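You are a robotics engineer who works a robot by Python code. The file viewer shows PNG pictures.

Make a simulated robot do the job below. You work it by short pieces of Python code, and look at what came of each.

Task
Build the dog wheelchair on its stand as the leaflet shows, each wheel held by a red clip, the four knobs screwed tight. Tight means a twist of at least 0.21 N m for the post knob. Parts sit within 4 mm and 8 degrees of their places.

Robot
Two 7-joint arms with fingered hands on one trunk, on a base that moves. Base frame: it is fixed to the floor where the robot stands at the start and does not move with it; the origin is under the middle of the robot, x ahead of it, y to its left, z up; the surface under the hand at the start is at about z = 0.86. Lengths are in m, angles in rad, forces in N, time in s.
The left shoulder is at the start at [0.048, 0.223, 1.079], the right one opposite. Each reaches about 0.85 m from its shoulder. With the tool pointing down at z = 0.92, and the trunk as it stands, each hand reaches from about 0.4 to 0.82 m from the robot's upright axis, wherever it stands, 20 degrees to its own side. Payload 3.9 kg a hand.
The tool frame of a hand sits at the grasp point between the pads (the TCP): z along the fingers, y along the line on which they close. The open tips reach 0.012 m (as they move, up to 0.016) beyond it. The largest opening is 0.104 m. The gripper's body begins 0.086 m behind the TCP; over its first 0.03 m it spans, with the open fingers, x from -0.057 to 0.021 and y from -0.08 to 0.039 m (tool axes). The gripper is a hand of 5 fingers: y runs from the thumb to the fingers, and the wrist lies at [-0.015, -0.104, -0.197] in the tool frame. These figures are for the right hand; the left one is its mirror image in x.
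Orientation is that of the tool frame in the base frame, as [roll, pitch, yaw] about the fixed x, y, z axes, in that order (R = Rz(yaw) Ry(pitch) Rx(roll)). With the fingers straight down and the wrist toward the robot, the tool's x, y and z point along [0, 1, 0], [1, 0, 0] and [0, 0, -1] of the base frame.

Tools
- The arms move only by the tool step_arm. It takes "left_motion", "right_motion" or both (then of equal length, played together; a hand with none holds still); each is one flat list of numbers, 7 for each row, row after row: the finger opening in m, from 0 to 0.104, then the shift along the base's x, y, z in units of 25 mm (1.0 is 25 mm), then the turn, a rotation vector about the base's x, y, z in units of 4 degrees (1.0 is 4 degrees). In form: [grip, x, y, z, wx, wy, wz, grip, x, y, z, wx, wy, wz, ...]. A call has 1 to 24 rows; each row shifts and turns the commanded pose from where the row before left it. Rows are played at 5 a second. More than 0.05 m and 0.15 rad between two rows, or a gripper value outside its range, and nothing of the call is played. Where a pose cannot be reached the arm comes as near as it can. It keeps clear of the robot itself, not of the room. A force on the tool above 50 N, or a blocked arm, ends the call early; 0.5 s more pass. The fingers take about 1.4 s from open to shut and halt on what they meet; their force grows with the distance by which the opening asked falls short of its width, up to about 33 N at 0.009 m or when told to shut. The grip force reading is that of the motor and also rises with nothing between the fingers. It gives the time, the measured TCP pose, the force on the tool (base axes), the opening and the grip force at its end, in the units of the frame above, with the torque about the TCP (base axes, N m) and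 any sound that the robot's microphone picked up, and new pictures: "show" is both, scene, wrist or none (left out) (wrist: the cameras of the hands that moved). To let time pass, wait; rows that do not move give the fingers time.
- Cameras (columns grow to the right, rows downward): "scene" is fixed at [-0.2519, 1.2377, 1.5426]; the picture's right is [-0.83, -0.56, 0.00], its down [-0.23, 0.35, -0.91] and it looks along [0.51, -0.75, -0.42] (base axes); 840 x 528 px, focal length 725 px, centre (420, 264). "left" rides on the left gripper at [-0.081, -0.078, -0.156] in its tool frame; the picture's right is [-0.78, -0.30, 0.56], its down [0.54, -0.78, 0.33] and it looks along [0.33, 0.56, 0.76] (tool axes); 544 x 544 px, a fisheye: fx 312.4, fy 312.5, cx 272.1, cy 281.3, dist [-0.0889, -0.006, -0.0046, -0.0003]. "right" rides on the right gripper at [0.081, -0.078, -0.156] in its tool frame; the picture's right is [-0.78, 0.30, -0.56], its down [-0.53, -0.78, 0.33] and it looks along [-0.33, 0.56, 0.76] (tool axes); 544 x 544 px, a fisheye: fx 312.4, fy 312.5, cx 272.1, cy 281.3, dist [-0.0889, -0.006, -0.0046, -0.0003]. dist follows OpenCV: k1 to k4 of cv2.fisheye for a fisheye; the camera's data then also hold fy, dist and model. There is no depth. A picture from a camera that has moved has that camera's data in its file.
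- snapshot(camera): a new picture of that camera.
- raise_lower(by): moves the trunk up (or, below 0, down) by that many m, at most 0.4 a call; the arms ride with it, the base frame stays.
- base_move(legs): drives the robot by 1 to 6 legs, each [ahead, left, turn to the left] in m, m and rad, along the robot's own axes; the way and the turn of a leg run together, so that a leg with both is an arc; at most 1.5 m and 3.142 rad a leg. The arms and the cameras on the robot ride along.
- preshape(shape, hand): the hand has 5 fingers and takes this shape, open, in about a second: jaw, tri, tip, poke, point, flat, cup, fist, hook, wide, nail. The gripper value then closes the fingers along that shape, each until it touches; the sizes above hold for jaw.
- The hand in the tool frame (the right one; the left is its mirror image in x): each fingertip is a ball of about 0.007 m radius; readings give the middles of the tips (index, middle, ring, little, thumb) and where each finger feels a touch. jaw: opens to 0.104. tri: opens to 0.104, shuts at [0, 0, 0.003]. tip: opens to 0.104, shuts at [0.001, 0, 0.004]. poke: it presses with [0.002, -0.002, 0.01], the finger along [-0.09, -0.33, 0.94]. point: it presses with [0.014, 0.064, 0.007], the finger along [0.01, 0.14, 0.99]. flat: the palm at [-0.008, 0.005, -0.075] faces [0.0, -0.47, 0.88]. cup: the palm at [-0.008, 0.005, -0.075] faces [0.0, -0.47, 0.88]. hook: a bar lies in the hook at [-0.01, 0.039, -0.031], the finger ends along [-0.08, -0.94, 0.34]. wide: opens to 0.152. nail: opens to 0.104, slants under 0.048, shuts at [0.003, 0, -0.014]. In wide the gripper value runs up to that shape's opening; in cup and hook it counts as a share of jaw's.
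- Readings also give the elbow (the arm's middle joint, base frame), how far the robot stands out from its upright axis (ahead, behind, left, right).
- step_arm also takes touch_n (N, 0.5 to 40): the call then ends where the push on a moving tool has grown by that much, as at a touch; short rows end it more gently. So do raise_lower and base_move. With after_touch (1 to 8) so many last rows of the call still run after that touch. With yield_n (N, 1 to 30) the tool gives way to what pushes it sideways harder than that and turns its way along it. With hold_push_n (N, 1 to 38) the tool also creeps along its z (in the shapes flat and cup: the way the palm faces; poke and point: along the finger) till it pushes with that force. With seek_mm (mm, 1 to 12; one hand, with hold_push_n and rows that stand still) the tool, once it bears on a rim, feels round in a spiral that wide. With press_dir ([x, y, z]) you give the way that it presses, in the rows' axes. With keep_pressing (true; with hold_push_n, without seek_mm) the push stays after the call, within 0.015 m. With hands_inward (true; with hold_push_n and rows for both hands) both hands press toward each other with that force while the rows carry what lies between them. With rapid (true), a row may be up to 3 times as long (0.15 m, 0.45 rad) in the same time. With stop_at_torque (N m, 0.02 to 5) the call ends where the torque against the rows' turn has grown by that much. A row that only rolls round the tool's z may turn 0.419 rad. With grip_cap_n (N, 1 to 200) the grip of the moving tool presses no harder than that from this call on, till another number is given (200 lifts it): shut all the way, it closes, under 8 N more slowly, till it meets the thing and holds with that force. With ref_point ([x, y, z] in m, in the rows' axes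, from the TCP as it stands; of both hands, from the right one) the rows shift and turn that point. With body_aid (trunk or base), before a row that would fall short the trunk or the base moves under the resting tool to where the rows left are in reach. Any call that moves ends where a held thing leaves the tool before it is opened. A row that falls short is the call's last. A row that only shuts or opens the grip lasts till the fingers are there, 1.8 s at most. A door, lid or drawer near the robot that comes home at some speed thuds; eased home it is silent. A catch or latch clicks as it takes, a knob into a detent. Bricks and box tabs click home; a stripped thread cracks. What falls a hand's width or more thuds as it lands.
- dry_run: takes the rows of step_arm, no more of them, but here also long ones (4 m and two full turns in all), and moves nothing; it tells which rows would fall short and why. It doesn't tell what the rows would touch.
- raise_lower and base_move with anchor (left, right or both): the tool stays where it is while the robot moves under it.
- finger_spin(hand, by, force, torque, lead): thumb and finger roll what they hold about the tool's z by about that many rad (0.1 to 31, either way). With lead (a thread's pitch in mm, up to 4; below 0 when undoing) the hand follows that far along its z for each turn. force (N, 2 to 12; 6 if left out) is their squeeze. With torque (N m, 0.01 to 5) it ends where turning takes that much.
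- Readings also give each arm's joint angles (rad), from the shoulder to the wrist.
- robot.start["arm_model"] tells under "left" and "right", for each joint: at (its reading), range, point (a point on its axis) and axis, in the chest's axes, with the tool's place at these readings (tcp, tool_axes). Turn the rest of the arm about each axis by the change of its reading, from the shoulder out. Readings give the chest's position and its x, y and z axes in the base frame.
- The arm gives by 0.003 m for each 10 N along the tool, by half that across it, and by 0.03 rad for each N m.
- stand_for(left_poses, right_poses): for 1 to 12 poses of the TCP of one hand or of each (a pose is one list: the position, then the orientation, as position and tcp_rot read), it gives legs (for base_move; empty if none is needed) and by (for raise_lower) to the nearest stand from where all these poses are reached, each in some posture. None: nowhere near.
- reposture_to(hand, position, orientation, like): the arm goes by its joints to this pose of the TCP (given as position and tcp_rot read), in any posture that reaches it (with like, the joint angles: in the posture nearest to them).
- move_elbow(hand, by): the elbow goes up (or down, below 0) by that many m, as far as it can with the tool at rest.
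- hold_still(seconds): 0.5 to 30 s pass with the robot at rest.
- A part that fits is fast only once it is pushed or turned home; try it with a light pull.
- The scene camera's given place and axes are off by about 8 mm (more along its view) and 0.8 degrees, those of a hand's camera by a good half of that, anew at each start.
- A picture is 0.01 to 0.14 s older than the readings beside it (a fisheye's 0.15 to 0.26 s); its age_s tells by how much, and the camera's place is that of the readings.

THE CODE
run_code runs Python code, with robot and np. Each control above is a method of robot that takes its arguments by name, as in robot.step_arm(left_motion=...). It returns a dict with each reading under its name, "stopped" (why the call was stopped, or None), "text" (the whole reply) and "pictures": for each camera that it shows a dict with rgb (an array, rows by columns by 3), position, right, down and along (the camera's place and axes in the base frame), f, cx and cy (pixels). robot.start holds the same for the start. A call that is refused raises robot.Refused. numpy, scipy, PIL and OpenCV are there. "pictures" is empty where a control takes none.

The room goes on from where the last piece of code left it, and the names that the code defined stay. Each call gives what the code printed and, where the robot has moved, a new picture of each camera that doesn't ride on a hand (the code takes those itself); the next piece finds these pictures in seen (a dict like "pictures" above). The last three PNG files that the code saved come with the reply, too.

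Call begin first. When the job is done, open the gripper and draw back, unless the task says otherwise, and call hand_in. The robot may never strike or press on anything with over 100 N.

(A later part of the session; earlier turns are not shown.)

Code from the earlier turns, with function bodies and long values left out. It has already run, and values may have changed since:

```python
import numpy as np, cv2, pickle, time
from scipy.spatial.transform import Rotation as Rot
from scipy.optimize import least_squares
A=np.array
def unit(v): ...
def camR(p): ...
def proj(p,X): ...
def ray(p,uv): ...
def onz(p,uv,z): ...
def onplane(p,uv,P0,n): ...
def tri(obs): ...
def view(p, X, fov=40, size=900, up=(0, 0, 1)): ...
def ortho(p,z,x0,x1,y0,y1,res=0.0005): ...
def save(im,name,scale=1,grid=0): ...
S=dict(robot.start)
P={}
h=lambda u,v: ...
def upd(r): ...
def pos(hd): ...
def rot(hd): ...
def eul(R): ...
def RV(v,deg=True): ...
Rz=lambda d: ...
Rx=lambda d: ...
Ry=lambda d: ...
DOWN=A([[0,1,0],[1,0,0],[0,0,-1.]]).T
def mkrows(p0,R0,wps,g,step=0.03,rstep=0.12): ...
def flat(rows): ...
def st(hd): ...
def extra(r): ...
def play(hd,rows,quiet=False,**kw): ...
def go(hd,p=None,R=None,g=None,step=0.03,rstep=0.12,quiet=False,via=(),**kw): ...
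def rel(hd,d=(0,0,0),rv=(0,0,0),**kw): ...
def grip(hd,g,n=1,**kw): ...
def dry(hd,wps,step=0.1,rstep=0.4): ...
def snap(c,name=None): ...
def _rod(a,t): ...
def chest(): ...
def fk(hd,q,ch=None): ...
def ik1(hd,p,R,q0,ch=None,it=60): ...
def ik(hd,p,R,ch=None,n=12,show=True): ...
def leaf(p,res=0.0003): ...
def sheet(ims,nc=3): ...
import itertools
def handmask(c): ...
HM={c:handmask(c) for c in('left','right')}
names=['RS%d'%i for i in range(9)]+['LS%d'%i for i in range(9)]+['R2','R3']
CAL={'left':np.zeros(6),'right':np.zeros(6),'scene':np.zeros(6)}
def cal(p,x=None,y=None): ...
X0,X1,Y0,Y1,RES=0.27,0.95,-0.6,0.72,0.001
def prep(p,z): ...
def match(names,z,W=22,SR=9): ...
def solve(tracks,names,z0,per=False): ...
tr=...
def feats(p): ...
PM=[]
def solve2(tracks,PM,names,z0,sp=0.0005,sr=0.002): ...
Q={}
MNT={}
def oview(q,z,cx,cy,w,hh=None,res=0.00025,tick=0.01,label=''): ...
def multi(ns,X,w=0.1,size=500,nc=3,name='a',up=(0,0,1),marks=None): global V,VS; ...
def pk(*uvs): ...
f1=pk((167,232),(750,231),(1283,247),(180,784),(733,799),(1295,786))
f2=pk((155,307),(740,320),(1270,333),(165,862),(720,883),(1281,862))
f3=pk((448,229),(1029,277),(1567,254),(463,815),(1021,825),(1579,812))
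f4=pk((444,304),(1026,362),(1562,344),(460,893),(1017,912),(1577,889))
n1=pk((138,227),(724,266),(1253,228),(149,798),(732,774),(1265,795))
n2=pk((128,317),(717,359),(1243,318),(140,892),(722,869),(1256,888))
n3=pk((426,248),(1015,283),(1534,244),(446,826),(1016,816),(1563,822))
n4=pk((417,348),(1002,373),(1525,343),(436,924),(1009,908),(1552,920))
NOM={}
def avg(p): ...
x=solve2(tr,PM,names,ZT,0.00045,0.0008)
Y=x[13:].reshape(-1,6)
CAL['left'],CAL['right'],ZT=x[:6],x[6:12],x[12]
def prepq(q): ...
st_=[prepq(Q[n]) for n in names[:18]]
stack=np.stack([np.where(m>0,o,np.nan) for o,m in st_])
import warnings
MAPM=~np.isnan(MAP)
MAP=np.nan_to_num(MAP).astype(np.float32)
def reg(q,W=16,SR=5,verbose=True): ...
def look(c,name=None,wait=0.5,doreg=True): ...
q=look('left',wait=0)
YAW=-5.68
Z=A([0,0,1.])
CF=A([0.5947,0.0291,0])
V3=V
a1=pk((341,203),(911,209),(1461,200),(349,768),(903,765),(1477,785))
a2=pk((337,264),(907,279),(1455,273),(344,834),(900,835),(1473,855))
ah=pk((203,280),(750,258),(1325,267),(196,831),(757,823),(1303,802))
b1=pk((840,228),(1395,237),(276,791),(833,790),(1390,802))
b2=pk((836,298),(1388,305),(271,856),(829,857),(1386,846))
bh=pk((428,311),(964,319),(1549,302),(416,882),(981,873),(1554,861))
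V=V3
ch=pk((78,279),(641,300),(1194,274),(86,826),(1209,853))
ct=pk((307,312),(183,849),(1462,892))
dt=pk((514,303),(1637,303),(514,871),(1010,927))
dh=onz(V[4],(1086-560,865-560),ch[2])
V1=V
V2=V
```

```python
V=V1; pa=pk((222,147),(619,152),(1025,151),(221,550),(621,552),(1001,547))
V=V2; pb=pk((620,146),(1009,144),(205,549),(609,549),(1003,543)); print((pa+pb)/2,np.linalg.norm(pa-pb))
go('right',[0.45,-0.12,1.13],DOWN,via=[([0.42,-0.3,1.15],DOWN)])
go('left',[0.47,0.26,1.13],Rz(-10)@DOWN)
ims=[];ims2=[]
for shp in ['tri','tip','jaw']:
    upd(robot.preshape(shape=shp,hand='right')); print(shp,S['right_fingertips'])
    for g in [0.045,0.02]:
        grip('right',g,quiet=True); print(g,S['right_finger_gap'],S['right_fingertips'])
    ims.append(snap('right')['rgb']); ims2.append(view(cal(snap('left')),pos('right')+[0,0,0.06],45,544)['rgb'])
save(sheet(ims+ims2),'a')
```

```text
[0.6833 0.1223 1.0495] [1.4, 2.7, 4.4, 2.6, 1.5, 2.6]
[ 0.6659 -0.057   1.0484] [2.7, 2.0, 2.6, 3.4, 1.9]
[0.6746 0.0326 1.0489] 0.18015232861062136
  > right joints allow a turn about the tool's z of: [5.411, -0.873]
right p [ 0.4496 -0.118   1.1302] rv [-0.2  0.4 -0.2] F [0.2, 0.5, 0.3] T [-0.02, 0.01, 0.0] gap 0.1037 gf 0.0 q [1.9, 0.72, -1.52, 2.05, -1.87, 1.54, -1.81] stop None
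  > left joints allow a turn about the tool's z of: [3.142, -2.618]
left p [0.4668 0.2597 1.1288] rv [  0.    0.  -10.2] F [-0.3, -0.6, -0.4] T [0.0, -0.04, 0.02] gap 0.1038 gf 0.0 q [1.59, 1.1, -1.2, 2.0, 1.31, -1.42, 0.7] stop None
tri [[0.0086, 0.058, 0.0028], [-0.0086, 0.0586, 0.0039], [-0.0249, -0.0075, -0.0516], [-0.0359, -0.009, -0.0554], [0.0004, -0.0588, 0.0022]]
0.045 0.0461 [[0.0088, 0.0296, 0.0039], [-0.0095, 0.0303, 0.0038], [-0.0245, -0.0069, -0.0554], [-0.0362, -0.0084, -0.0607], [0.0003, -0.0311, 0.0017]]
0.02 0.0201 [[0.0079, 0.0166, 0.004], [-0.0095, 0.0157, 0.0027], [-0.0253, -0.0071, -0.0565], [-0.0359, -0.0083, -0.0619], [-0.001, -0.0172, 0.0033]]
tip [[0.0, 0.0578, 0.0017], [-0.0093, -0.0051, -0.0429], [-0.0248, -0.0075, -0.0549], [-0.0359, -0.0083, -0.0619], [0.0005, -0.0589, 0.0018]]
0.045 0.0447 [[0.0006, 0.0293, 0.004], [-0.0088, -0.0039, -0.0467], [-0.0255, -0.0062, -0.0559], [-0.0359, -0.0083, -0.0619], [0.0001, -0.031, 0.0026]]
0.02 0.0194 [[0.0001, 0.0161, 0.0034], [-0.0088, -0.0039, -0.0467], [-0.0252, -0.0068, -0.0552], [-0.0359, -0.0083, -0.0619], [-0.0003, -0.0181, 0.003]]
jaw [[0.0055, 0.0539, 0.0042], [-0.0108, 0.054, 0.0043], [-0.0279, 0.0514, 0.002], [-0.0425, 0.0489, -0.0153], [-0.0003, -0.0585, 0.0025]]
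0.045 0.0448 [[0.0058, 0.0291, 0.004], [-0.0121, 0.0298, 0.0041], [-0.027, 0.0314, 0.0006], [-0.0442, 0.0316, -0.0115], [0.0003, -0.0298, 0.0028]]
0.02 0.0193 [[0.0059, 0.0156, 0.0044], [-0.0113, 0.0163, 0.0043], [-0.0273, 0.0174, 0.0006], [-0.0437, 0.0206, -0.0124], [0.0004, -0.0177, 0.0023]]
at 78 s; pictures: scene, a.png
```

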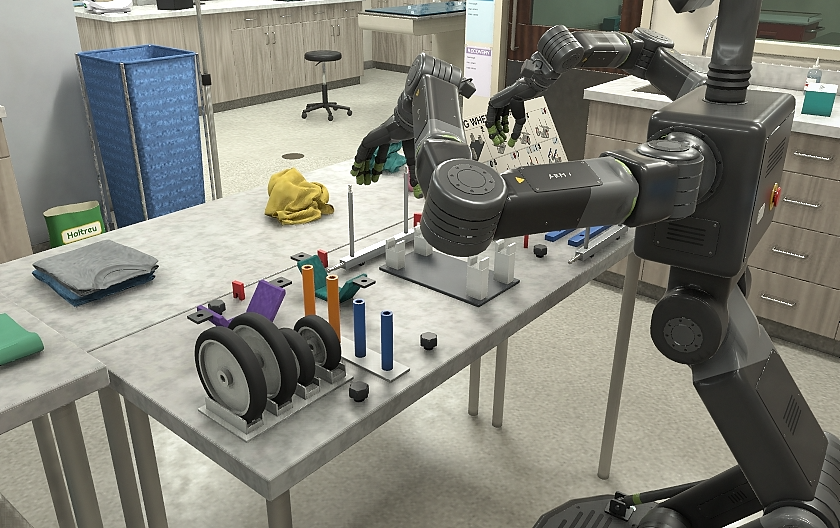

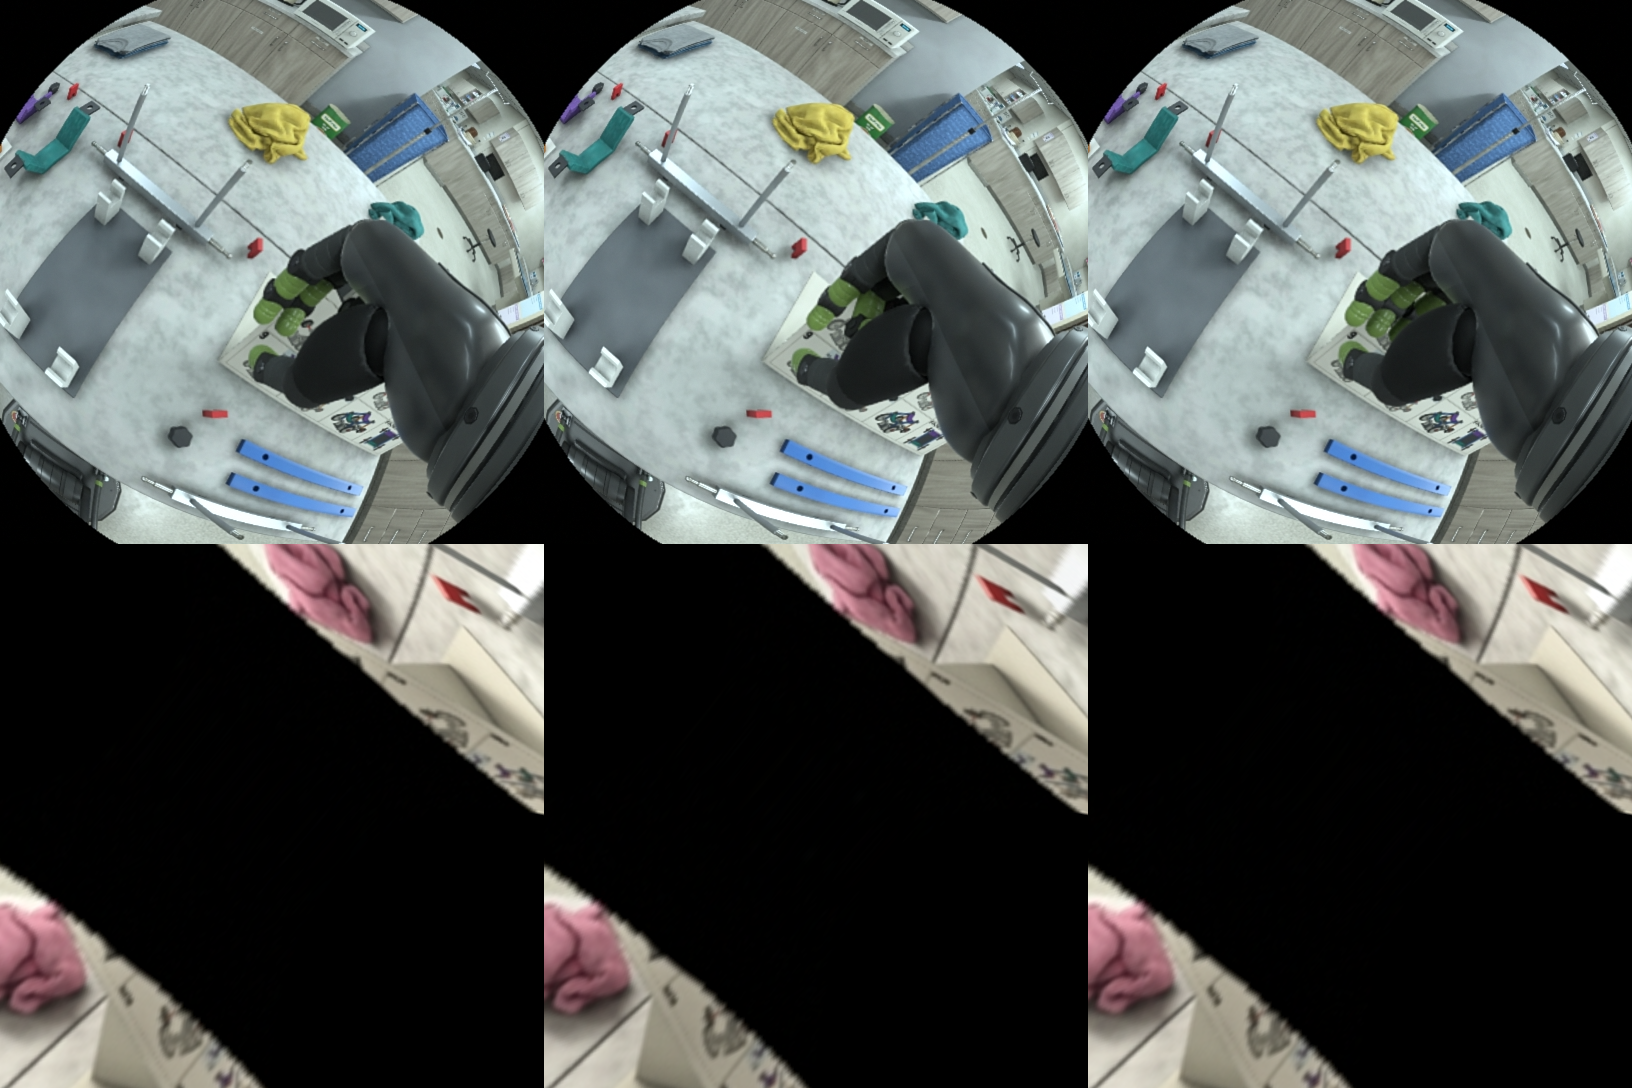

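```python
def extra(r):
    keys=['clock','left_','right_','trunk travel','robot x','stands out','chest ','at ','left joints allow','right joints allow']
    for l in r['text'].split('\n'):
        if l.strip() and (not any(l.startswith(k) for k in keys) or 'touch' in l or 'sound' in l): print('  >',l)
def rvd(R): return np.degrees(Rot.from_matrix(R).as_rotvec())
def fine(hd,p,R,n=2,tol=0.0005,name=None,**kw):
    for i in range(n+1):
        q=look(hd,name); d=A(p)-q['TP']; rv=rvd(R@q['TR'].T); print('  err mm',(d*1000).round(1),'deg',rv.round(2))
        if i==n or (np.abs(d).max()<tol and np.abs(rv).max()<0.3): break
        r=rel(hd,d,rv,quiet=True,**kw)
        if r['stopped']: break
    return q
upd(robot.preshape(shape='tri',hand='right')); grip('right',0.05,quiet=True)
go('left',[0.45,0.33,1.13],Rz(-20)@DOWN)
AF=A([0.6745,0.0326,0.8795]); Ra=Rz(-5.65)@DOWN
dry('right',[([0.55,0.03,1.15],Ra),(AF+[0,0,0.25],Ra),(AF,Ra),(AF+[0,0,0.1],Ra),(CF+[0,0,0.98],Ra),(CF+[0,0,0.91],Ra)])
go('right',AF+[0,0,0.22],Ra,via=[([0.55,0.03,1.14],Ra)])
go('right',AF+[0,0,0.07],Ra,step=0.015,touch_n=5)
q=fine('right',AF+[0,0,0.07],Ra,name='ax1')
save(q,'a',2); ql=look('left'); save(view(ql,AF+[0,0,0.08],45,900),'b')
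```

```text
left p [0.4486 0.3289 1.129 ] rv [ -0.1   0.2 -20.1] F [-0.3, 0.0, -0.7] T [0.0, 0.01, 0.04] gap 0.1038 gf 0.0 q [1.54, 1.3, -1.14, 1.94, 1.51, -1.32, 0.3] stop None
10 rows: every row is in reach
right fingertips at the last pose, as now bent (base frame): [[0.628, 0.034, 0.905], [0.626, 0.016, 0.905], [0.586, 0.004, 0.964], [0.584, -0.007, 0.971], [0.562, 0.031, 0.906]]
right p [0.6745 0.0329 1.0994] rv [-0.  -0.3 -5.4] F [-0.6, 0.0, -0.1] T [0.0, 0.03, 0.03] gap 0.05 gf 0.1 q [1.74, -0.11, -1.59, 0.64, -1.94, 1.24, -2.24] stop None
right p [0.676  0.0308 0.9496] rv [-0.1 -0.2 -5.4] F [0.7, -0.1, -0.7] T [0.0, 0.07, 0.01] gap 0.05 gf 0.1 q [1.52, -0.1, -1.71, 0.65, -2.06, 1.04, -2.1] stop None
  reg 95 [ 0.1  0.4  0.2 -0.8  0.6 -0.1] res 0.11
  err mm [-1.6  0.5  1. ] deg [ 0.03  0.14 -0.3 ]
  reg 97 [-0.1 -0.1 -0.5 -1.   1.   0.6] res 0.10
  err mm [-0.   0.8  0.4] deg [0.09 0.06 0.23]
  reg 104 [-0.4  0.9 -0.5  0.1 -0.2  0.8] res 0.11
  err mm [ 1.  -0.4  0.7] deg [-0.28 -0.3   0.22]
  reg 347 [ 1.1 -0.8  1.3 -1.1 -1.4 -0.7] res 0.10
at 95 s; pictures: scene, a.png, b.png
```

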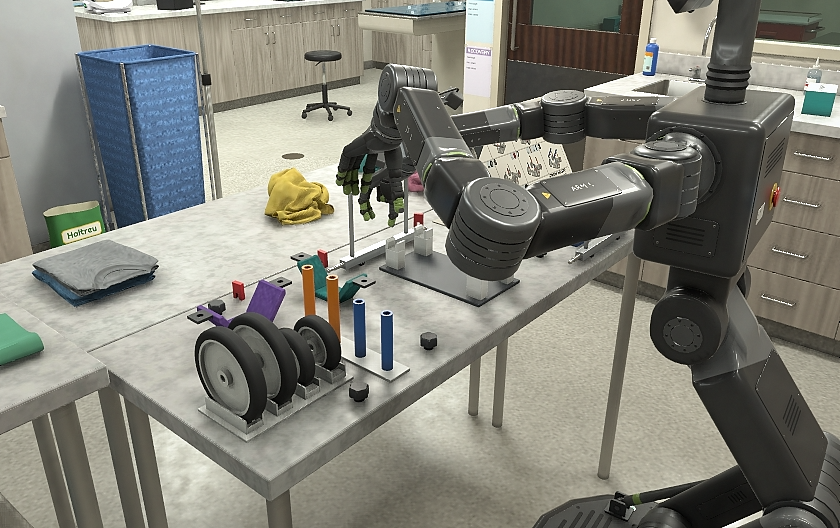

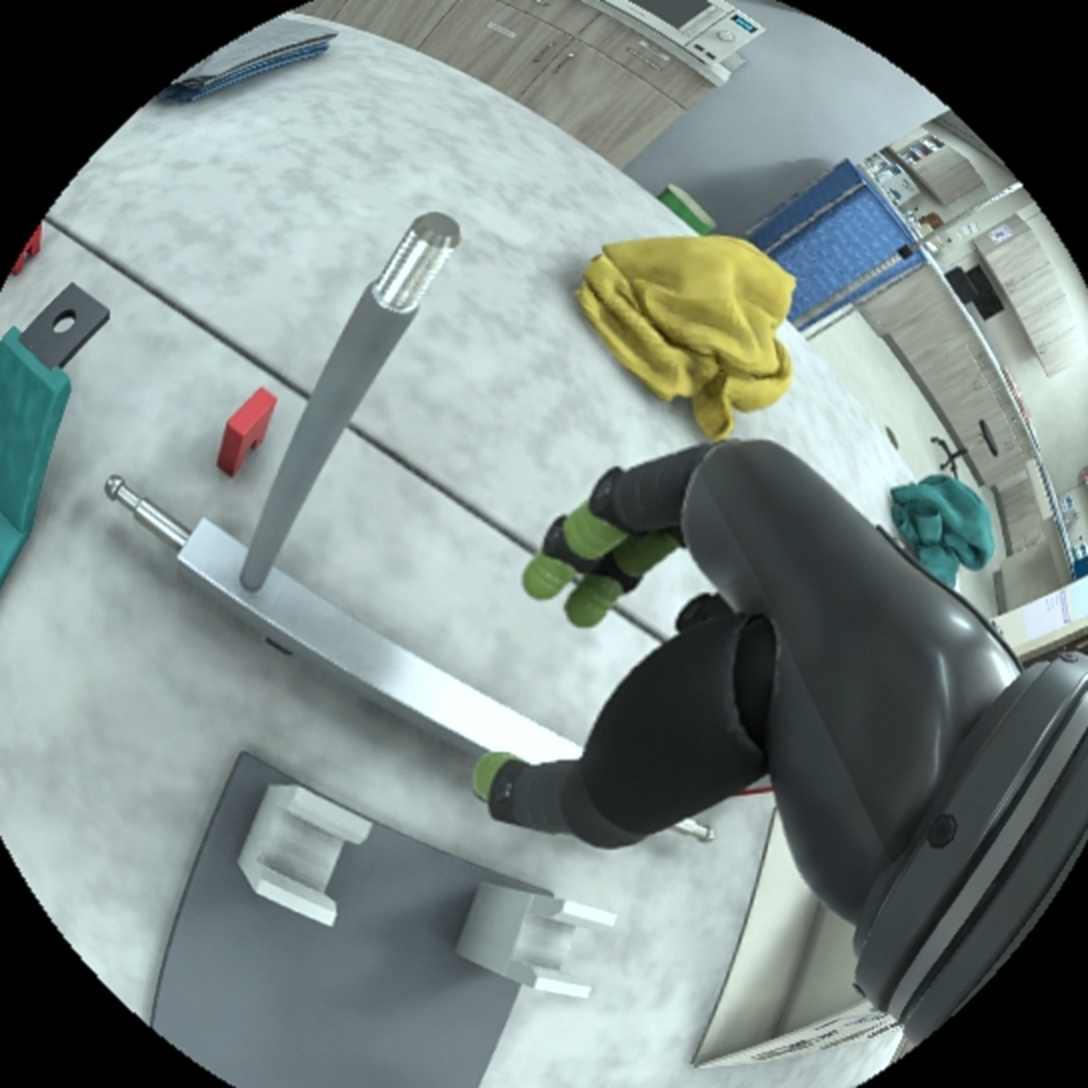

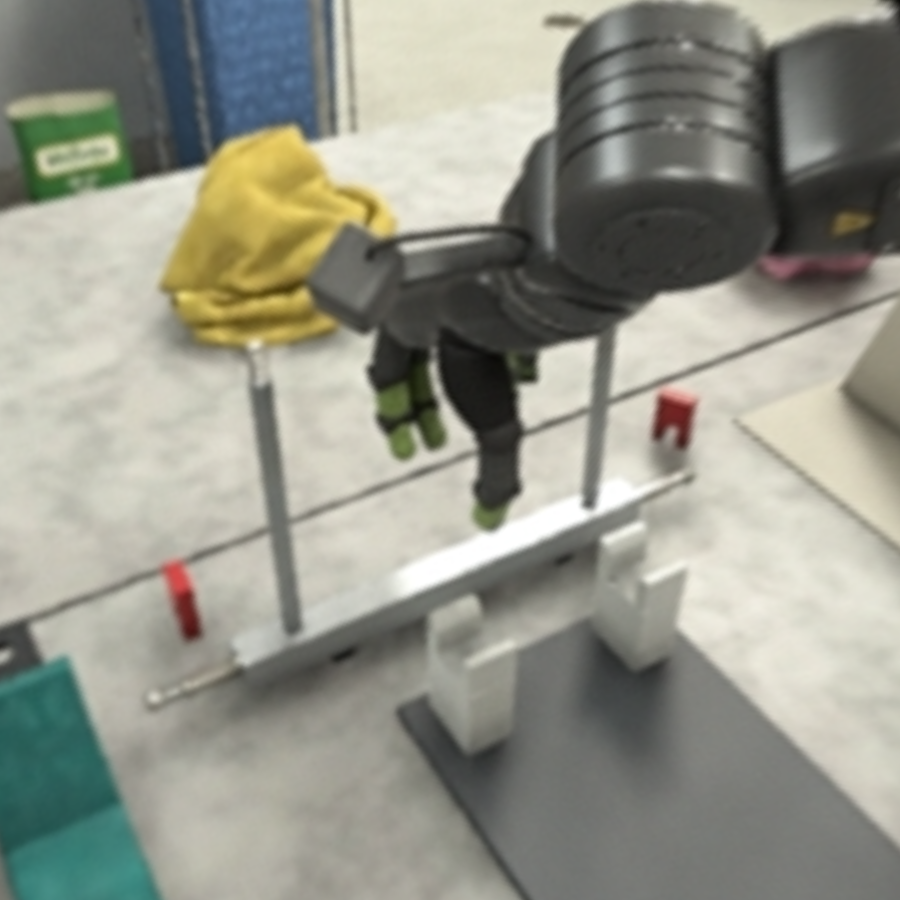

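```python
print(S['right_elbow'])
r=rel('right',AF-q['TP'],step=0.01,touch_n=4)
if not r['stopped']:
    q=look('right','ax2'); print(q['TP'])
    r=grip('right',0.0,n=2,grip_cap_n=200); print(S['right_fingertips']); print(r['text'])
    q=look('right','ax3'); print(q['TP'])
    r=rel('right',[0,0,0.02],step=0.008)
    q=look('right','ax4'); st('right'); save(q,'a',2)
    ql=look('left'); save(view(ql,AF+[0,0,0.08],45,900),'b')
```

```text
[0.3347, -0.1679, 1.1885]
right p [0.6749 0.0324 0.8801] rv [ 0.2  0.3 -5.9] F [0.3, 0.8, 0.5] T [-0.01, 0.0, 0.02] gap 0.05 gf 0.2 q [1.39, -0.19, -1.75, 0.46, -2.08, 0.92, -2.12] stop None
  reg 20 [ 0.4  1.3 -0.9 -1.   0.4  0.9] res 0.17
[0.6747 0.0345 0.8783]
  > right_touch: [[0.0087, 0.009, 0.0037], [-0.0057, 0.0108, 0.0044], -, -, [0.0001, -0.011, 0.0029]]
right p [0.6748 0.0308 0.8792] rv [ 0.2  0.3 -5.9] F [-0.2, 0.3, 0.3] T [-0.04, -0.01, 0.0] gap 0.0109 gf 33.1 q [1.39, -0.18, -1.75, 0.49, -2.09, 0.92, -2.11] stop None
[[0.008, 0.0135, 0.0043], [-0.0057, 0.0127, 0.0033], [-0.0247, -0.0052, -0.0646], [-0.0369, -0.006, -0.0705], [-0.0003, -0.0149, 0.003]]
clock: 101.6
left_position: [0.4494, 0.327, 1.129]
left_tcp_rot: [-3.138, 0.002, 1.22]
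left_force: [-0.4, -0.2, 0.1]
left_mean force: [-0.01, -0.07, 0.08]
left_ft_torque: [0.01, 0.02, 0.0]
left_finger_gap: 0.1038
left_grasp_force: 0.1
left_shape: jaw
left_fingertips: [[-0.0056, 0.0574, 0.0029], [0.0105, 0.0586, 0.0042], [0.028, 0.0595, -0.0003], [0.0426, 0.0571, -0.0183], [0.0003, -0.0586, 0.0019]]
left_joint angles: [1.539, 1.297, -1.136, 1.943, 1.511, -1.321, 0.304]
left_elbow: [0.1217, 0.5334, 1.2189]
right_position: [0.6748, 0.0308, 0.8792]
right_tcp_rot: [-3.136, -0.004, 1.468]
right_force: [-0.2, 0.3, 0.3]
right_mean force: [-0.07, -0.01, 0.13]
right_ft_torque: [-0.04, -0.01, 0.0]
right_finger_gap: 0.0109
right_grasp_force: 33.1
right_shape: tri
right_fingertips: [[0.008, 0.0135, 0.0043], [-0.0057, 0.0127, 0.0033], [-0.0247, -0.0052, -0.0646], [-0.0369, -0.006, -0.0705], [-0.0003, -0.0149, 0.003]]
right_touch: [[0.0087, 0.009, 0.0037], [-0.0057, 0.0108, 0.0044], -, -, [0.0001, -0.011, 0.0029]]
right_joint angles: [1.391, -0.18, -1.751, 0.487, -2.089, 0.922, -2.108]
right_elbow: [0.3271, -0.1475, 1.1498]
right joints allow a turn about the tool's z of: [0.175, -0.524]
trunk travel left (down, up): [-0.325, 0.066]
robot x, y, heading: [-0.0031, 0.0008, 0.001]
stands out: [0.727, 0.349, 0.607, 0.284]
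chest position: [-0.0233, 0.0025, 1.2147]
chest axes: [[0.9998, -0.0001, -0.0178], [0.0, 1.0, -0.0021], [0.0178, 0.0021, 0.9998]]
  reg 18 [-1.4  0.3 -0.5 -0.6  0.4  0.6] res 0.12
[0.6749 0.0331 0.8785]
  > right_touch: [[0.008, 0.0077, 0.0043], [-0.0066, 0.01, 0.0044], -, -, [-0.0001, -0.0112, 0.0035]]
right p [0.6743 0.0313 0.899 ] rv [ 0.2  0.3 -5.9] F [0.4, 0.1, -1.9] T [-0.01, 0.01, 0.03] gap 0.01 gf 32.5 q [1.43, -0.16, -1.74, 0.54, -2.08, 0.96, -2.1] stop None
  reg 27 [ 0.5  1.3 -0.2 -0.3  0.3 -0. ] res 0.12
right p [0.6744 0.0313 0.899 ] rv [ 0.2  0.3 -5.9] F [0.5, -0.6, -3.2] T [-0.03, -0.02, 0.0] gap 0.01 gf 32.7 q [1.43, -0.16, -1.74, 0.54, -2.08, 0.96, -2.1] stop None
  reg 352 [ 0.5 -0.1  0.9 -1.  -1.6 -0.7] res 0.11
at 104 s; pictures: scene, a.png, b.png
```

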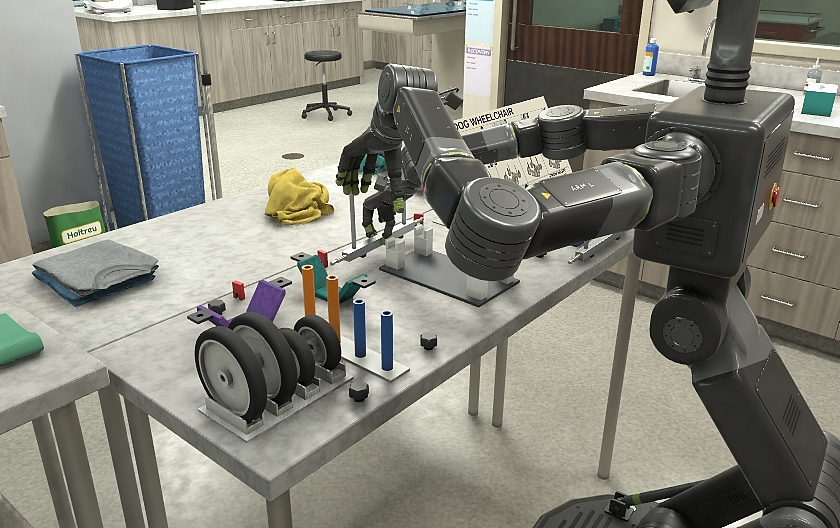

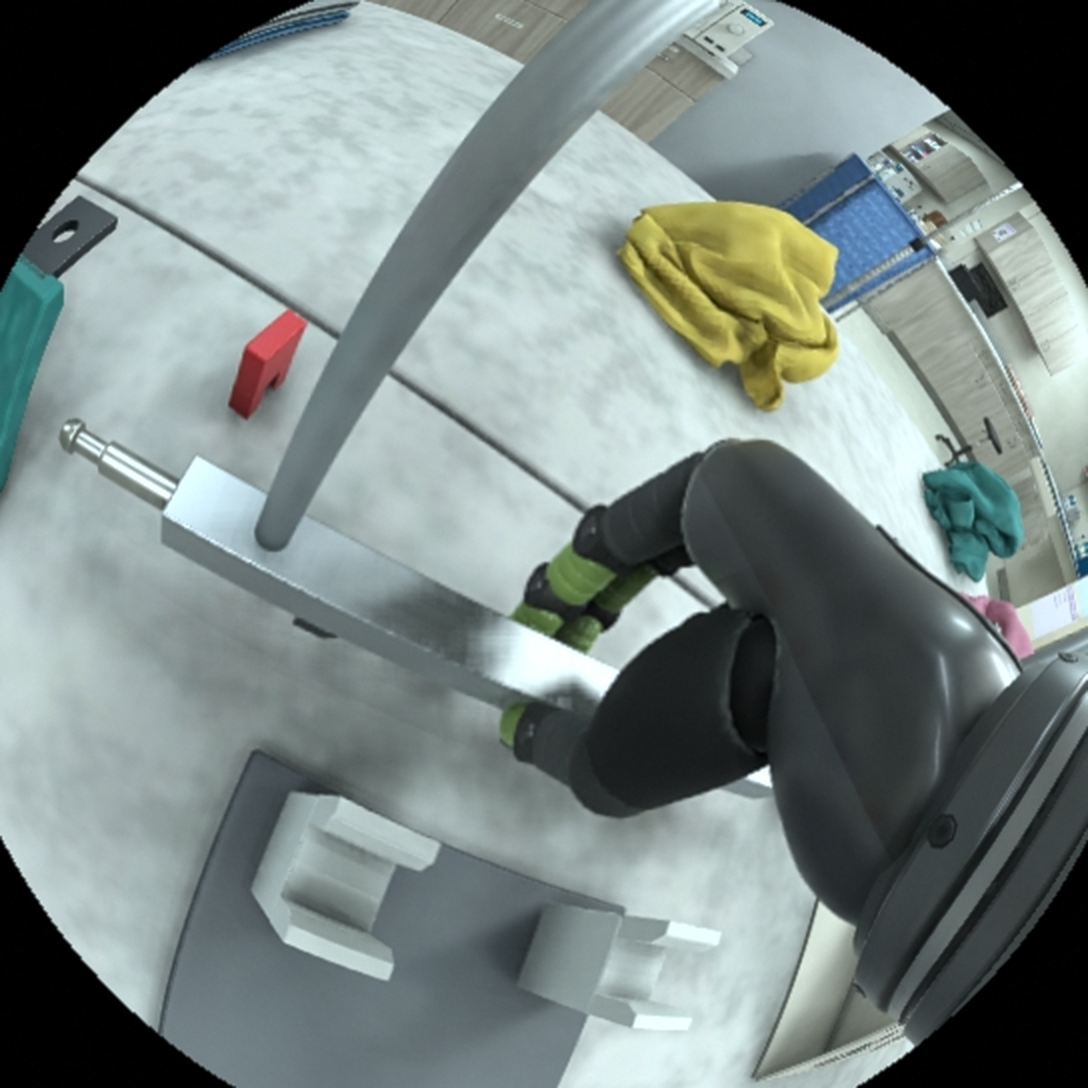

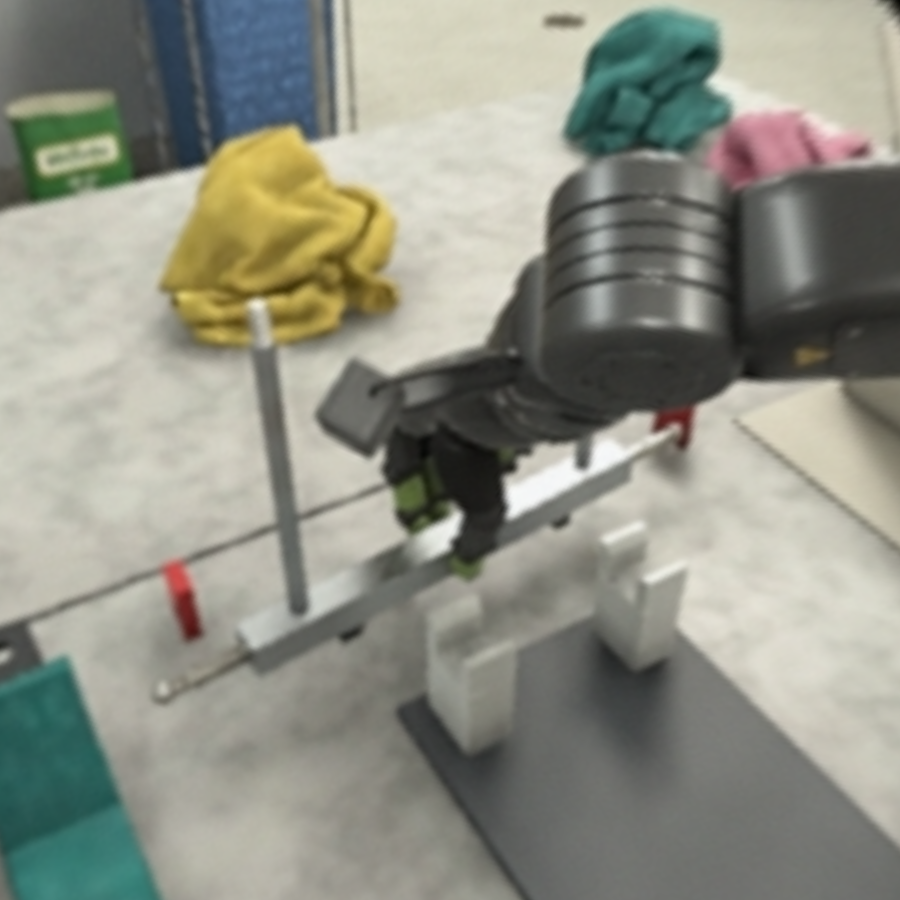

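```python
def box(lo,hi):
    c=A(list(itertools.product(*zip(lo,hi))))
    return [c[[i,j]] for i in range(8) for j in range(i) if bin(i^j).count('1')==1]
def circ(c,ax,r,n=40):
    ax=unit(ax); e1=unit(np.cross(ax,[0.3,0.5,0.81])); e2=np.cross(ax,e1); t=np.linspace(0,2*np.pi,n+1)[:,None]
    return A(c)+r*(np.cos(t)*e1+np.sin(t)*e2)
def axle_model(Hh):
    m=box([-.01,-.12,-.008],[.01,.12,.008])
    for s in(-1,1):
        m+=[A([[0,s*.09,.008],[0,s*.09,Hh]]),circ([0,s*.09,Hh],Z,.004),A([[0,s*.12,0],[0,s*.166,0]]),circ([0,s*.146,0],[0,1,0],.004),circ([0,s*.09,.008],Z,.0045)]
    return m
def tf(m,p,R): return [np.atleast_2d(a)@R.T+p for a in m]
def fitpose(obs,p0,R0,sp=0.01,sr=0.2):
    # obs: (cam, uv, model point)
    def f(x):
        R=RV(x[3:],False)@R0; p=p0+x[:3]; r=[]
        for c,uv,M in obs:
            X=R@A(M)+p; d=ray(c,uv); v=X-c['position']; r.append((v-d*(v@d))/0.0004)
        return np.r_[np.concatenate(r),x[:3]/sp,x[3:]/sr]
    s=least_squares(f,np.zeros(6),x_scale=1e-3); x=s.x
    print('fit res mm',(np.linalg.norm(s.fun[:-6].reshape(-1,3),axis=1)*0.4).round(1),'p',p0+x[:3],'rv',rvd(RV(x[3:],False)@R0).round(2))
    return p0+x[:3],RV(x[3:],False)@R0
def ob(Vs,u,v,M,size=None,nc=None):
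    size=size or Vs[0]['rgb'].shape[0]; nc=nc or VS[1]
    return (Vs[int(v//size)*nc+int(u//size)],(u%size,v%size),M)
r=go('right',[0.6745,0.0326,0.975],None,step=0.015)
r=go('right',CF+[0.0,0,0.975],None,step=0.015)
go('left',[0.58,0.30,1.08],Rz(-35)@DOWN)
q=look('right','ax5'); ql=look('left','ax5l')
pa_=q['TP']+q['TR']@A([0,0,0.003]); Ra_=q['TR']@DOWN.T; print(pa_,rvd(Ra_))
def panels(items,size=560,nc=3,name='a',marks=None,up=(0,0,1)):
    global V,VS
    out=[]
    for it in items:
        multi([it[0]],it[1],it[2],size,1,'tmp',up=up,marks=marks); out+=V
    V=out; VS=(size,nc); save(sheet(V,nc),name)
    import os; os.remove('tmp.png')
T=lambda M:Ra_@A(M)+pa_
panels([('ax5',T([0,.125,0]),.1),('ax5',T([0,.03,0]),.1),('ax5l',T([0,.125,0]),.1),('ax5l',T([0,-.125,0]),.1),('ax5l',T([0,.09,.16]),.1),('ax5l',T([0,0,0]),.4)],marks=tf(axle_model(.173),pa_,Ra_))
```

```text
> right_touch: [[0.0082, 0.0088, 0.0039], [-0.0081, 0.0095, 0.0044], -, -, [0.0001, -0.0118, 0.0028]]
right p [0.6759 0.0337 0.9752] rv [ 0.2  0.3 -5.9] F [0.3, 0.2, -2.4] T [-0.04, -0.01, 0.0] gap 0.0106 gf 33.0 q [1.56, -0.1, -1.7, 0.67, -2.03, 1.09, -2.1] stop None
  > right_touch: [[0.0074, 0.0094, 0.0037], [-0.0085, 0.0089, 0.0021], -, -, [0.001, -0.0106, 0.0035]]
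right p [0.5939 0.029  0.9756] rv [-0.   0.3 -5.8] F [0.7, 0.7, -3.3] T [0.02, -0.02, 0.0] gap 0.0106 gf 32.5 q [1.56, 0.12, -1.66, 1.25, -2.2, 1.29, -1.78] stop None
  > right_touch: [[0.0085, 0.0086, 0.0037], [-0.0083, 0.0093, 0.003], -, -, [0.0001, -0.01, 0.0028]]
left p [0.5779 0.3041 1.0818] rv [ -0.1  -0.1 -34.8] F [0.1, -0.5, -0.2] T [-0.01, 0.05, -0.02] gap 0.1038 gf 0.0 q [1.46, 0.93, -1.18, 1.39, 1.56, -1.21, -0.19] stop None
  reg 117 [ 0.1  0.   0.4 -1.  -0.8 -0.5] res 0.09
  reg 367 [-0.1  0.1 -0.  -0.1 -0.4 -0.7] res 0.10
[0.5939 0.0295 0.9731] [ 0.0338  0.345  -5.8272]
at 111 s; pictures: scene, a.png
```

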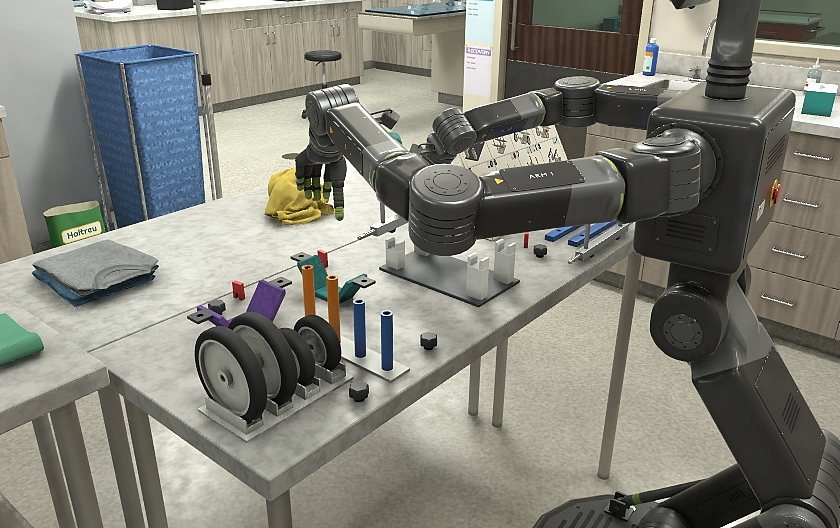

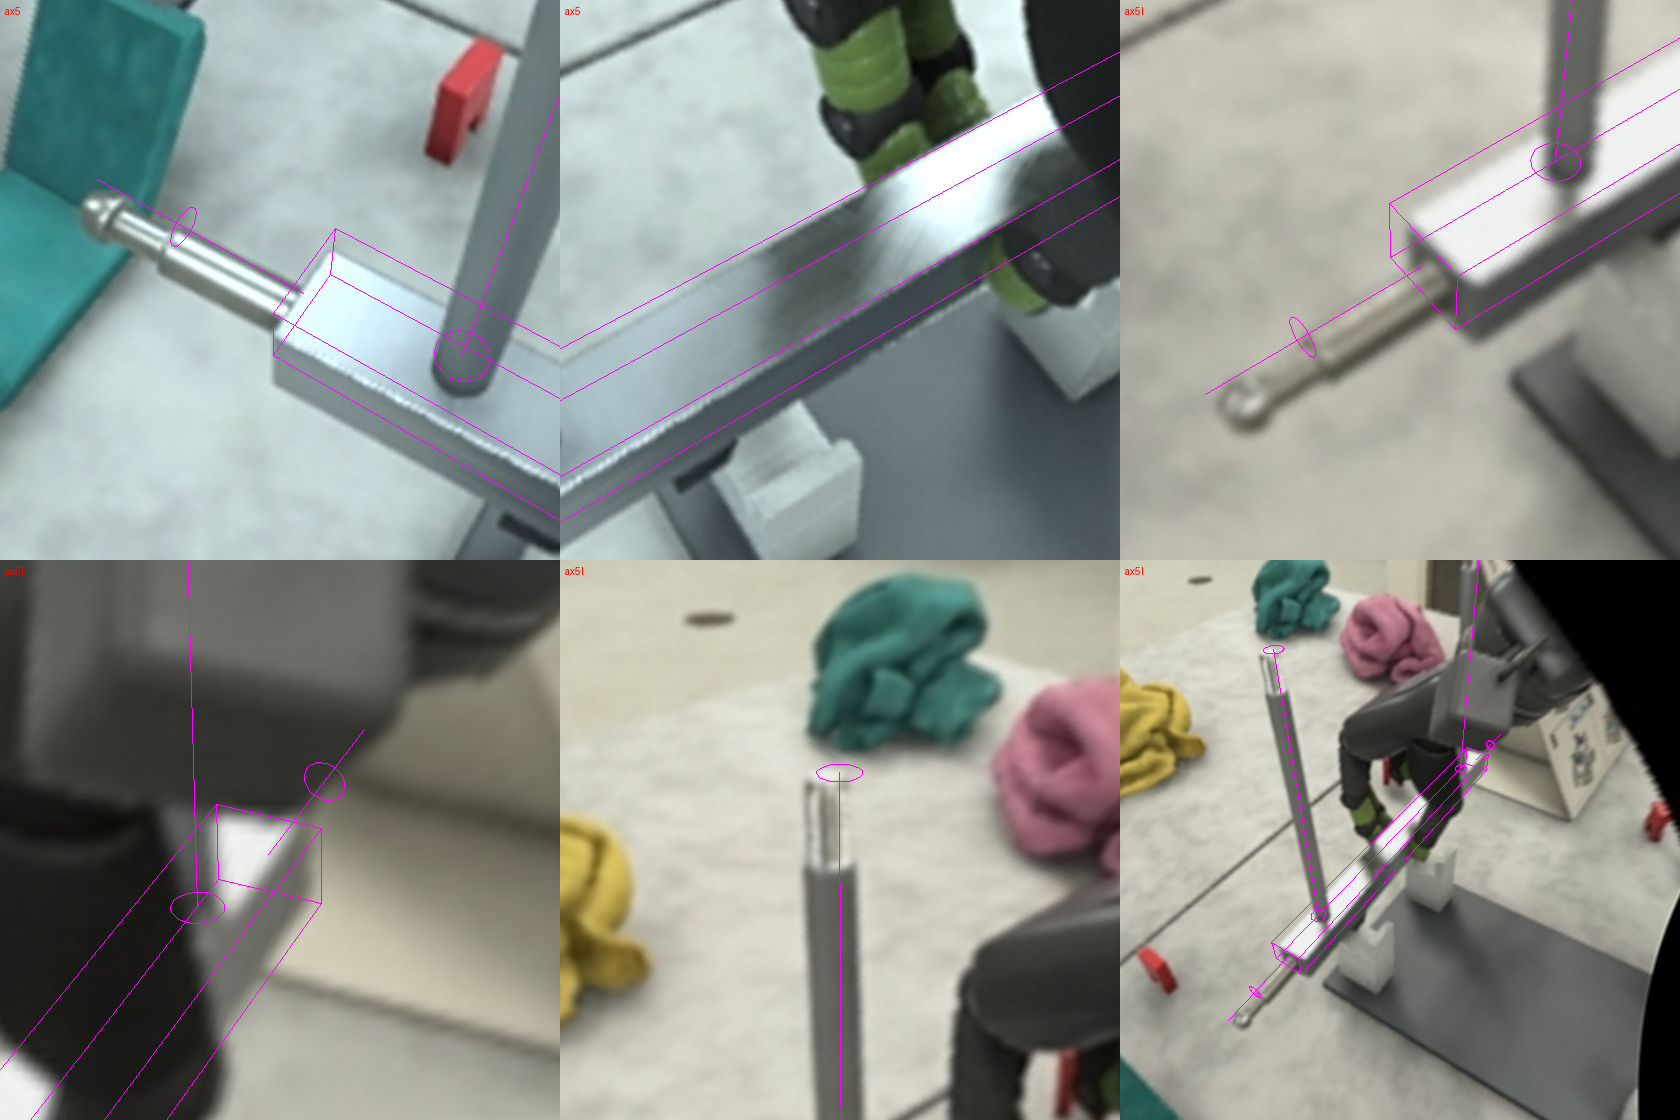

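```python
obs=[ob(V,103,214,[0,.1622,0]),ob(V,330,251,[.01,.12,.008]),ob(V,273,340,[-.01,.12,.008]),ob(V,273,382,[-.01,.12,-.008]),ob(V,461,373,[0,.09,.008]),
 ob(V,1249,403,[0,.1622,0]),ob(V,1407,218,[.01,.12,.008]),ob(V,1478,288,[-.01,.12,.008]),ob(V,1475,340,[-.01,.12,-.008]),ob(V,826,782,[0,.09,.173]),ob(V,309,826,[-.01,-.12,.008])]
pa_,Ra_=fitpose(obs,pa_,Ra_)
def inhand(q,p,R): return q['TR'].T@(p-q['TP']),q['TR'].T@R
def toolfor(H,p,R): Rt=R@H[1].T; return A(p)-Rt@H[0],Rt
Hh=inhand(Q['ax5'],pa_,Ra_); print(Hh[0])
RS_=Rz(YAW)
pt,Rt=toolfor(Hh,CF+[0,0,0.950],RS_); print(pt,rvd(Rt@DOWN.T))
go('right',pt,Rt,step=0.01,touch_n=4)
q=fine('right',pt,Rt,name='ax6',n=1); ql=look('left','ax6l')
pa_=q['TP']+q['TR']@Hh[0]; Ra_=q['TR']@Hh[1]
panels([('ax6',T([0,.125,0]),.1),('ax6',T([0,.05,-.02]),.1),('ax6l',T([0,.125,0]),.1),('ax6l',T([0,-.05,-.02]),.1),('ax6l',T([0,.05,-.02]),.1),('ax6l',T([0,0,0]),.4)],marks=tf(axle_model(.173),pa_,Ra_))
```

```text
fit res mm [0.8 0.3 0.4 0.4 0.6 0.3 0.5 0.5 0.6 1.  0.3] p [0.5935 0.0281 0.9714] rv [-0.1   2.46 -4.35]
[-0.0015 -0.0003  0.0047]
[0.595  0.0306 0.9547] [ 0.1389 -2.1205 -7.1564]
  > right_touch: [[0.0077, 0.0089, 0.0044], [-0.0068, 0.009, 0.0029], -, -, [0.0003, -0.0117, 0.0028]]
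right p [0.5935 0.0308 0.9557] rv [ 0.1 -1.9 -6.9] F [-0.6, 0.0, -2.1] T [0.0, -0.03, 0.0] gap 0.0105 gf 33.2 q [1.52, 0.11, -1.7, 1.26, -2.27, 1.27, -1.7] stop None
  reg 96 [ 0.  -0.3  0.1 -0.8 -0.1  0.1] res 0.09
  err mm [ 1.   0.2 -0.6] deg [ 0.07 -0.14 -0.31]
  reg 100 [ 0.   0.2 -0.5 -0.4 -0.5  1.2] res 0.10
  err mm [-0.1  0.5 -0.6] deg [-0.18  0.2   0.19]
  reg 354 [ 0.  -0.   0.  -0.  -0.  -0.7] res 0.10
at 114 s; pictures: scene, a.png
```

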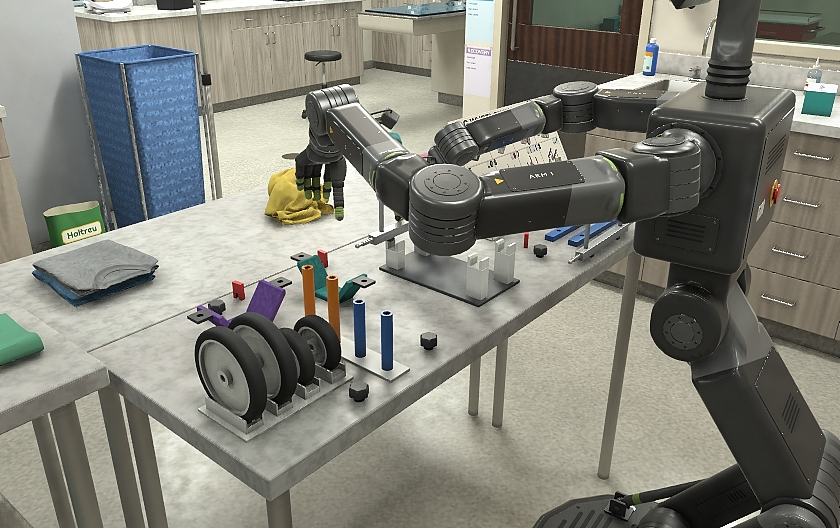

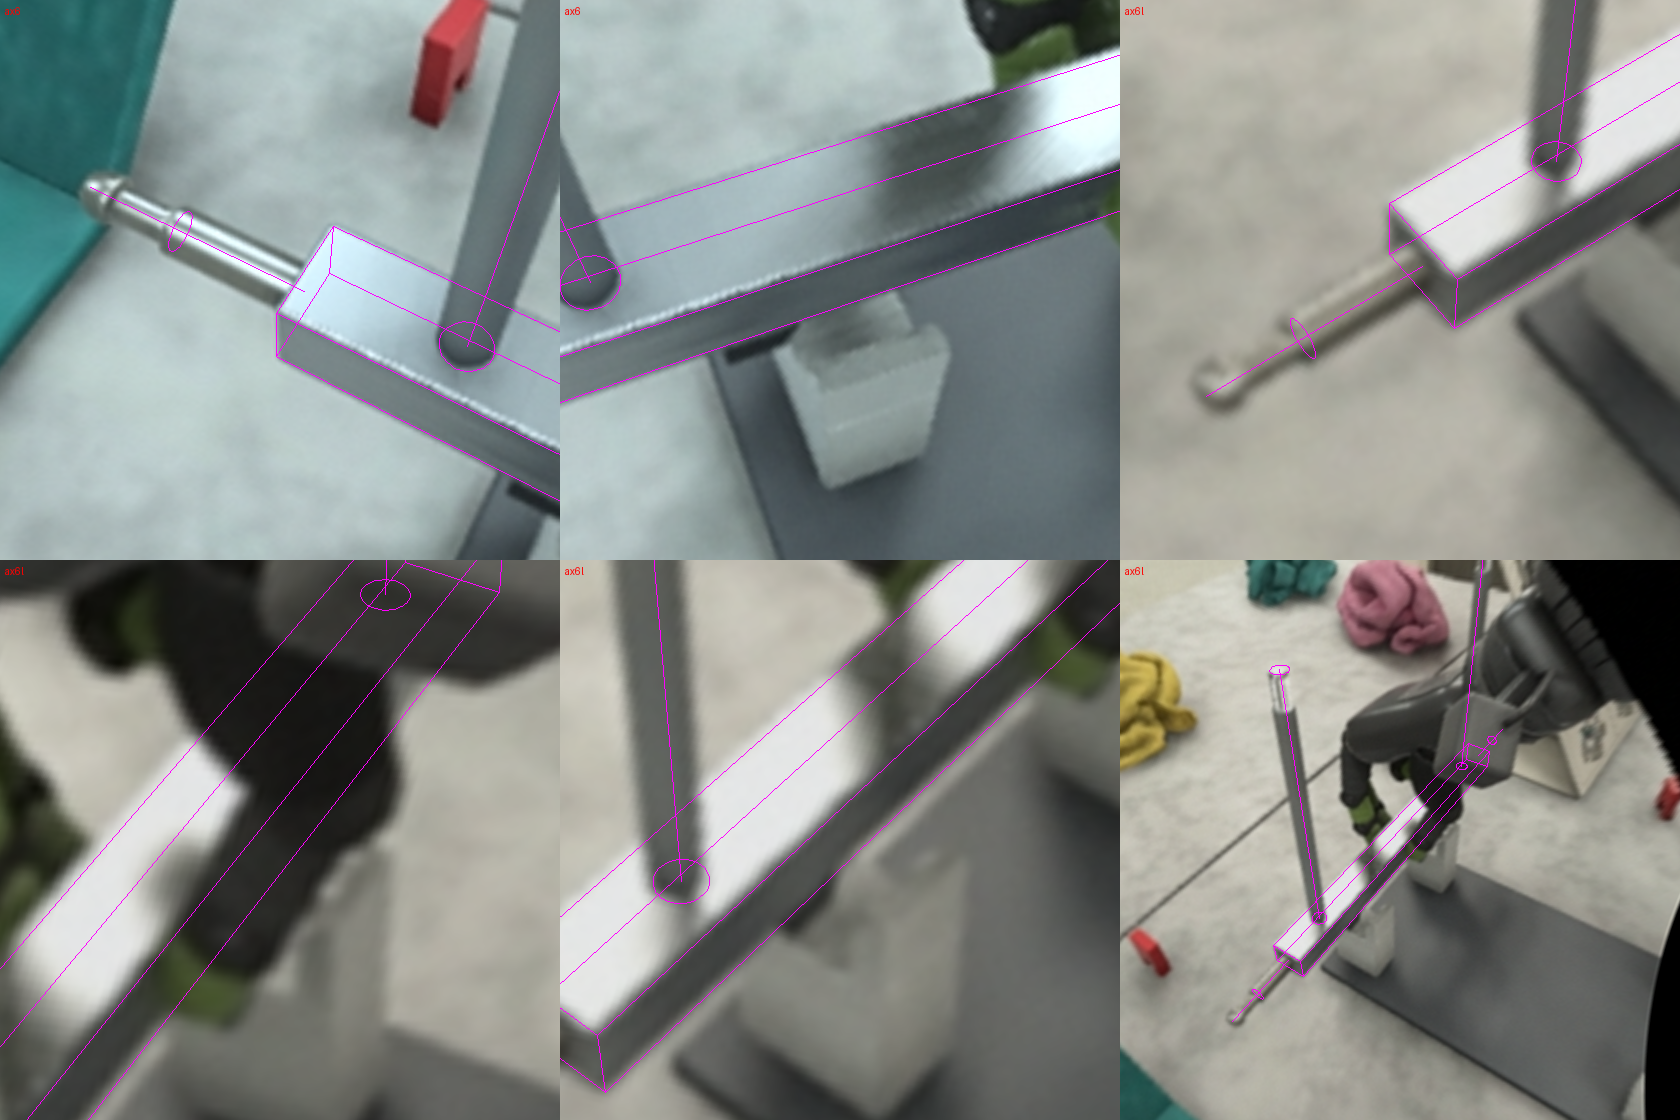

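```python
def st(hd):
    rv=np.degrees(Rot.from_matrix(rot(hd)@DOWN.T).as_rotvec())
    print(hd,'p',pos(hd),'rv',rv.round(1),'F',S[hd+'_force'],'T',S[hd+'_ft_torque'],'gap',S[hd+'_finger_gap'],'gf',S[hd+'_grasp_force'],'stop',S['stopped'])
def extra(r):
    keys=['clock','left_','right_','trunk travel','robot x','stands out','chest ','at ','left joints allow','right joints allow']
    for l in r['text'].split('\n'):
        if l.strip() and (not any(l.startswith(k) for k in keys) or 'sound' in l): print('  >',l)
r=rel('right',[0,0.0004,-0.05],step=0.0025,touch_n=5)
q=look('right','ax7'); ql=look('left','ax7l'); print(S['right_mean force'])
pa_=q['TP']+q['TR']@Hh[0]; Ra_=q['TR']@Hh[1]; print(pa_,rvd(Ra_))
panels([('ax7',T([0,.125,0]),.1),('ax7',T([0,.05,-.02]),.1),('ax7l',T([0,.125,0]),.1),('ax7l',T([0,-.05,-.02]),.1),('ax7l',T([0,.05,-.02]),.1),('ax7l',T([0,0,0]),.4)],marks=tf(axle_model(.173),pa_,Ra_))
```

```text
> stopped in row 16 (right hand): the force on the tool changed by as much as was asked; the commanded pose now lies on the row's line, as far along as the tool got
right p [0.5954 0.0294 0.9218] rv [ 0.4 -2.2 -7.3] F [-0.4, -0.7, -1.2] T [0.02, 0.03, 0.0] gap 0.0105 gf 33.2 stop stopped in row 16 (right hand): the force on the tool changed by as much as was asked; the commanded pose now lies on the row's line, as far along as the tool got
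  reg 59 [ 0.3  1.  -1.  -0.2  0.1  1.2] res 0.11
  reg 327 [-0.1  0.   0.1  0.3  0.6 -0.1] res 0.10
[-0.91, -0.98, -1.49]
[0.5954 0.0293 0.9166] [ 0.1903 -0.178  -5.8326]
at 119 s; pictures: scene, a.png
```

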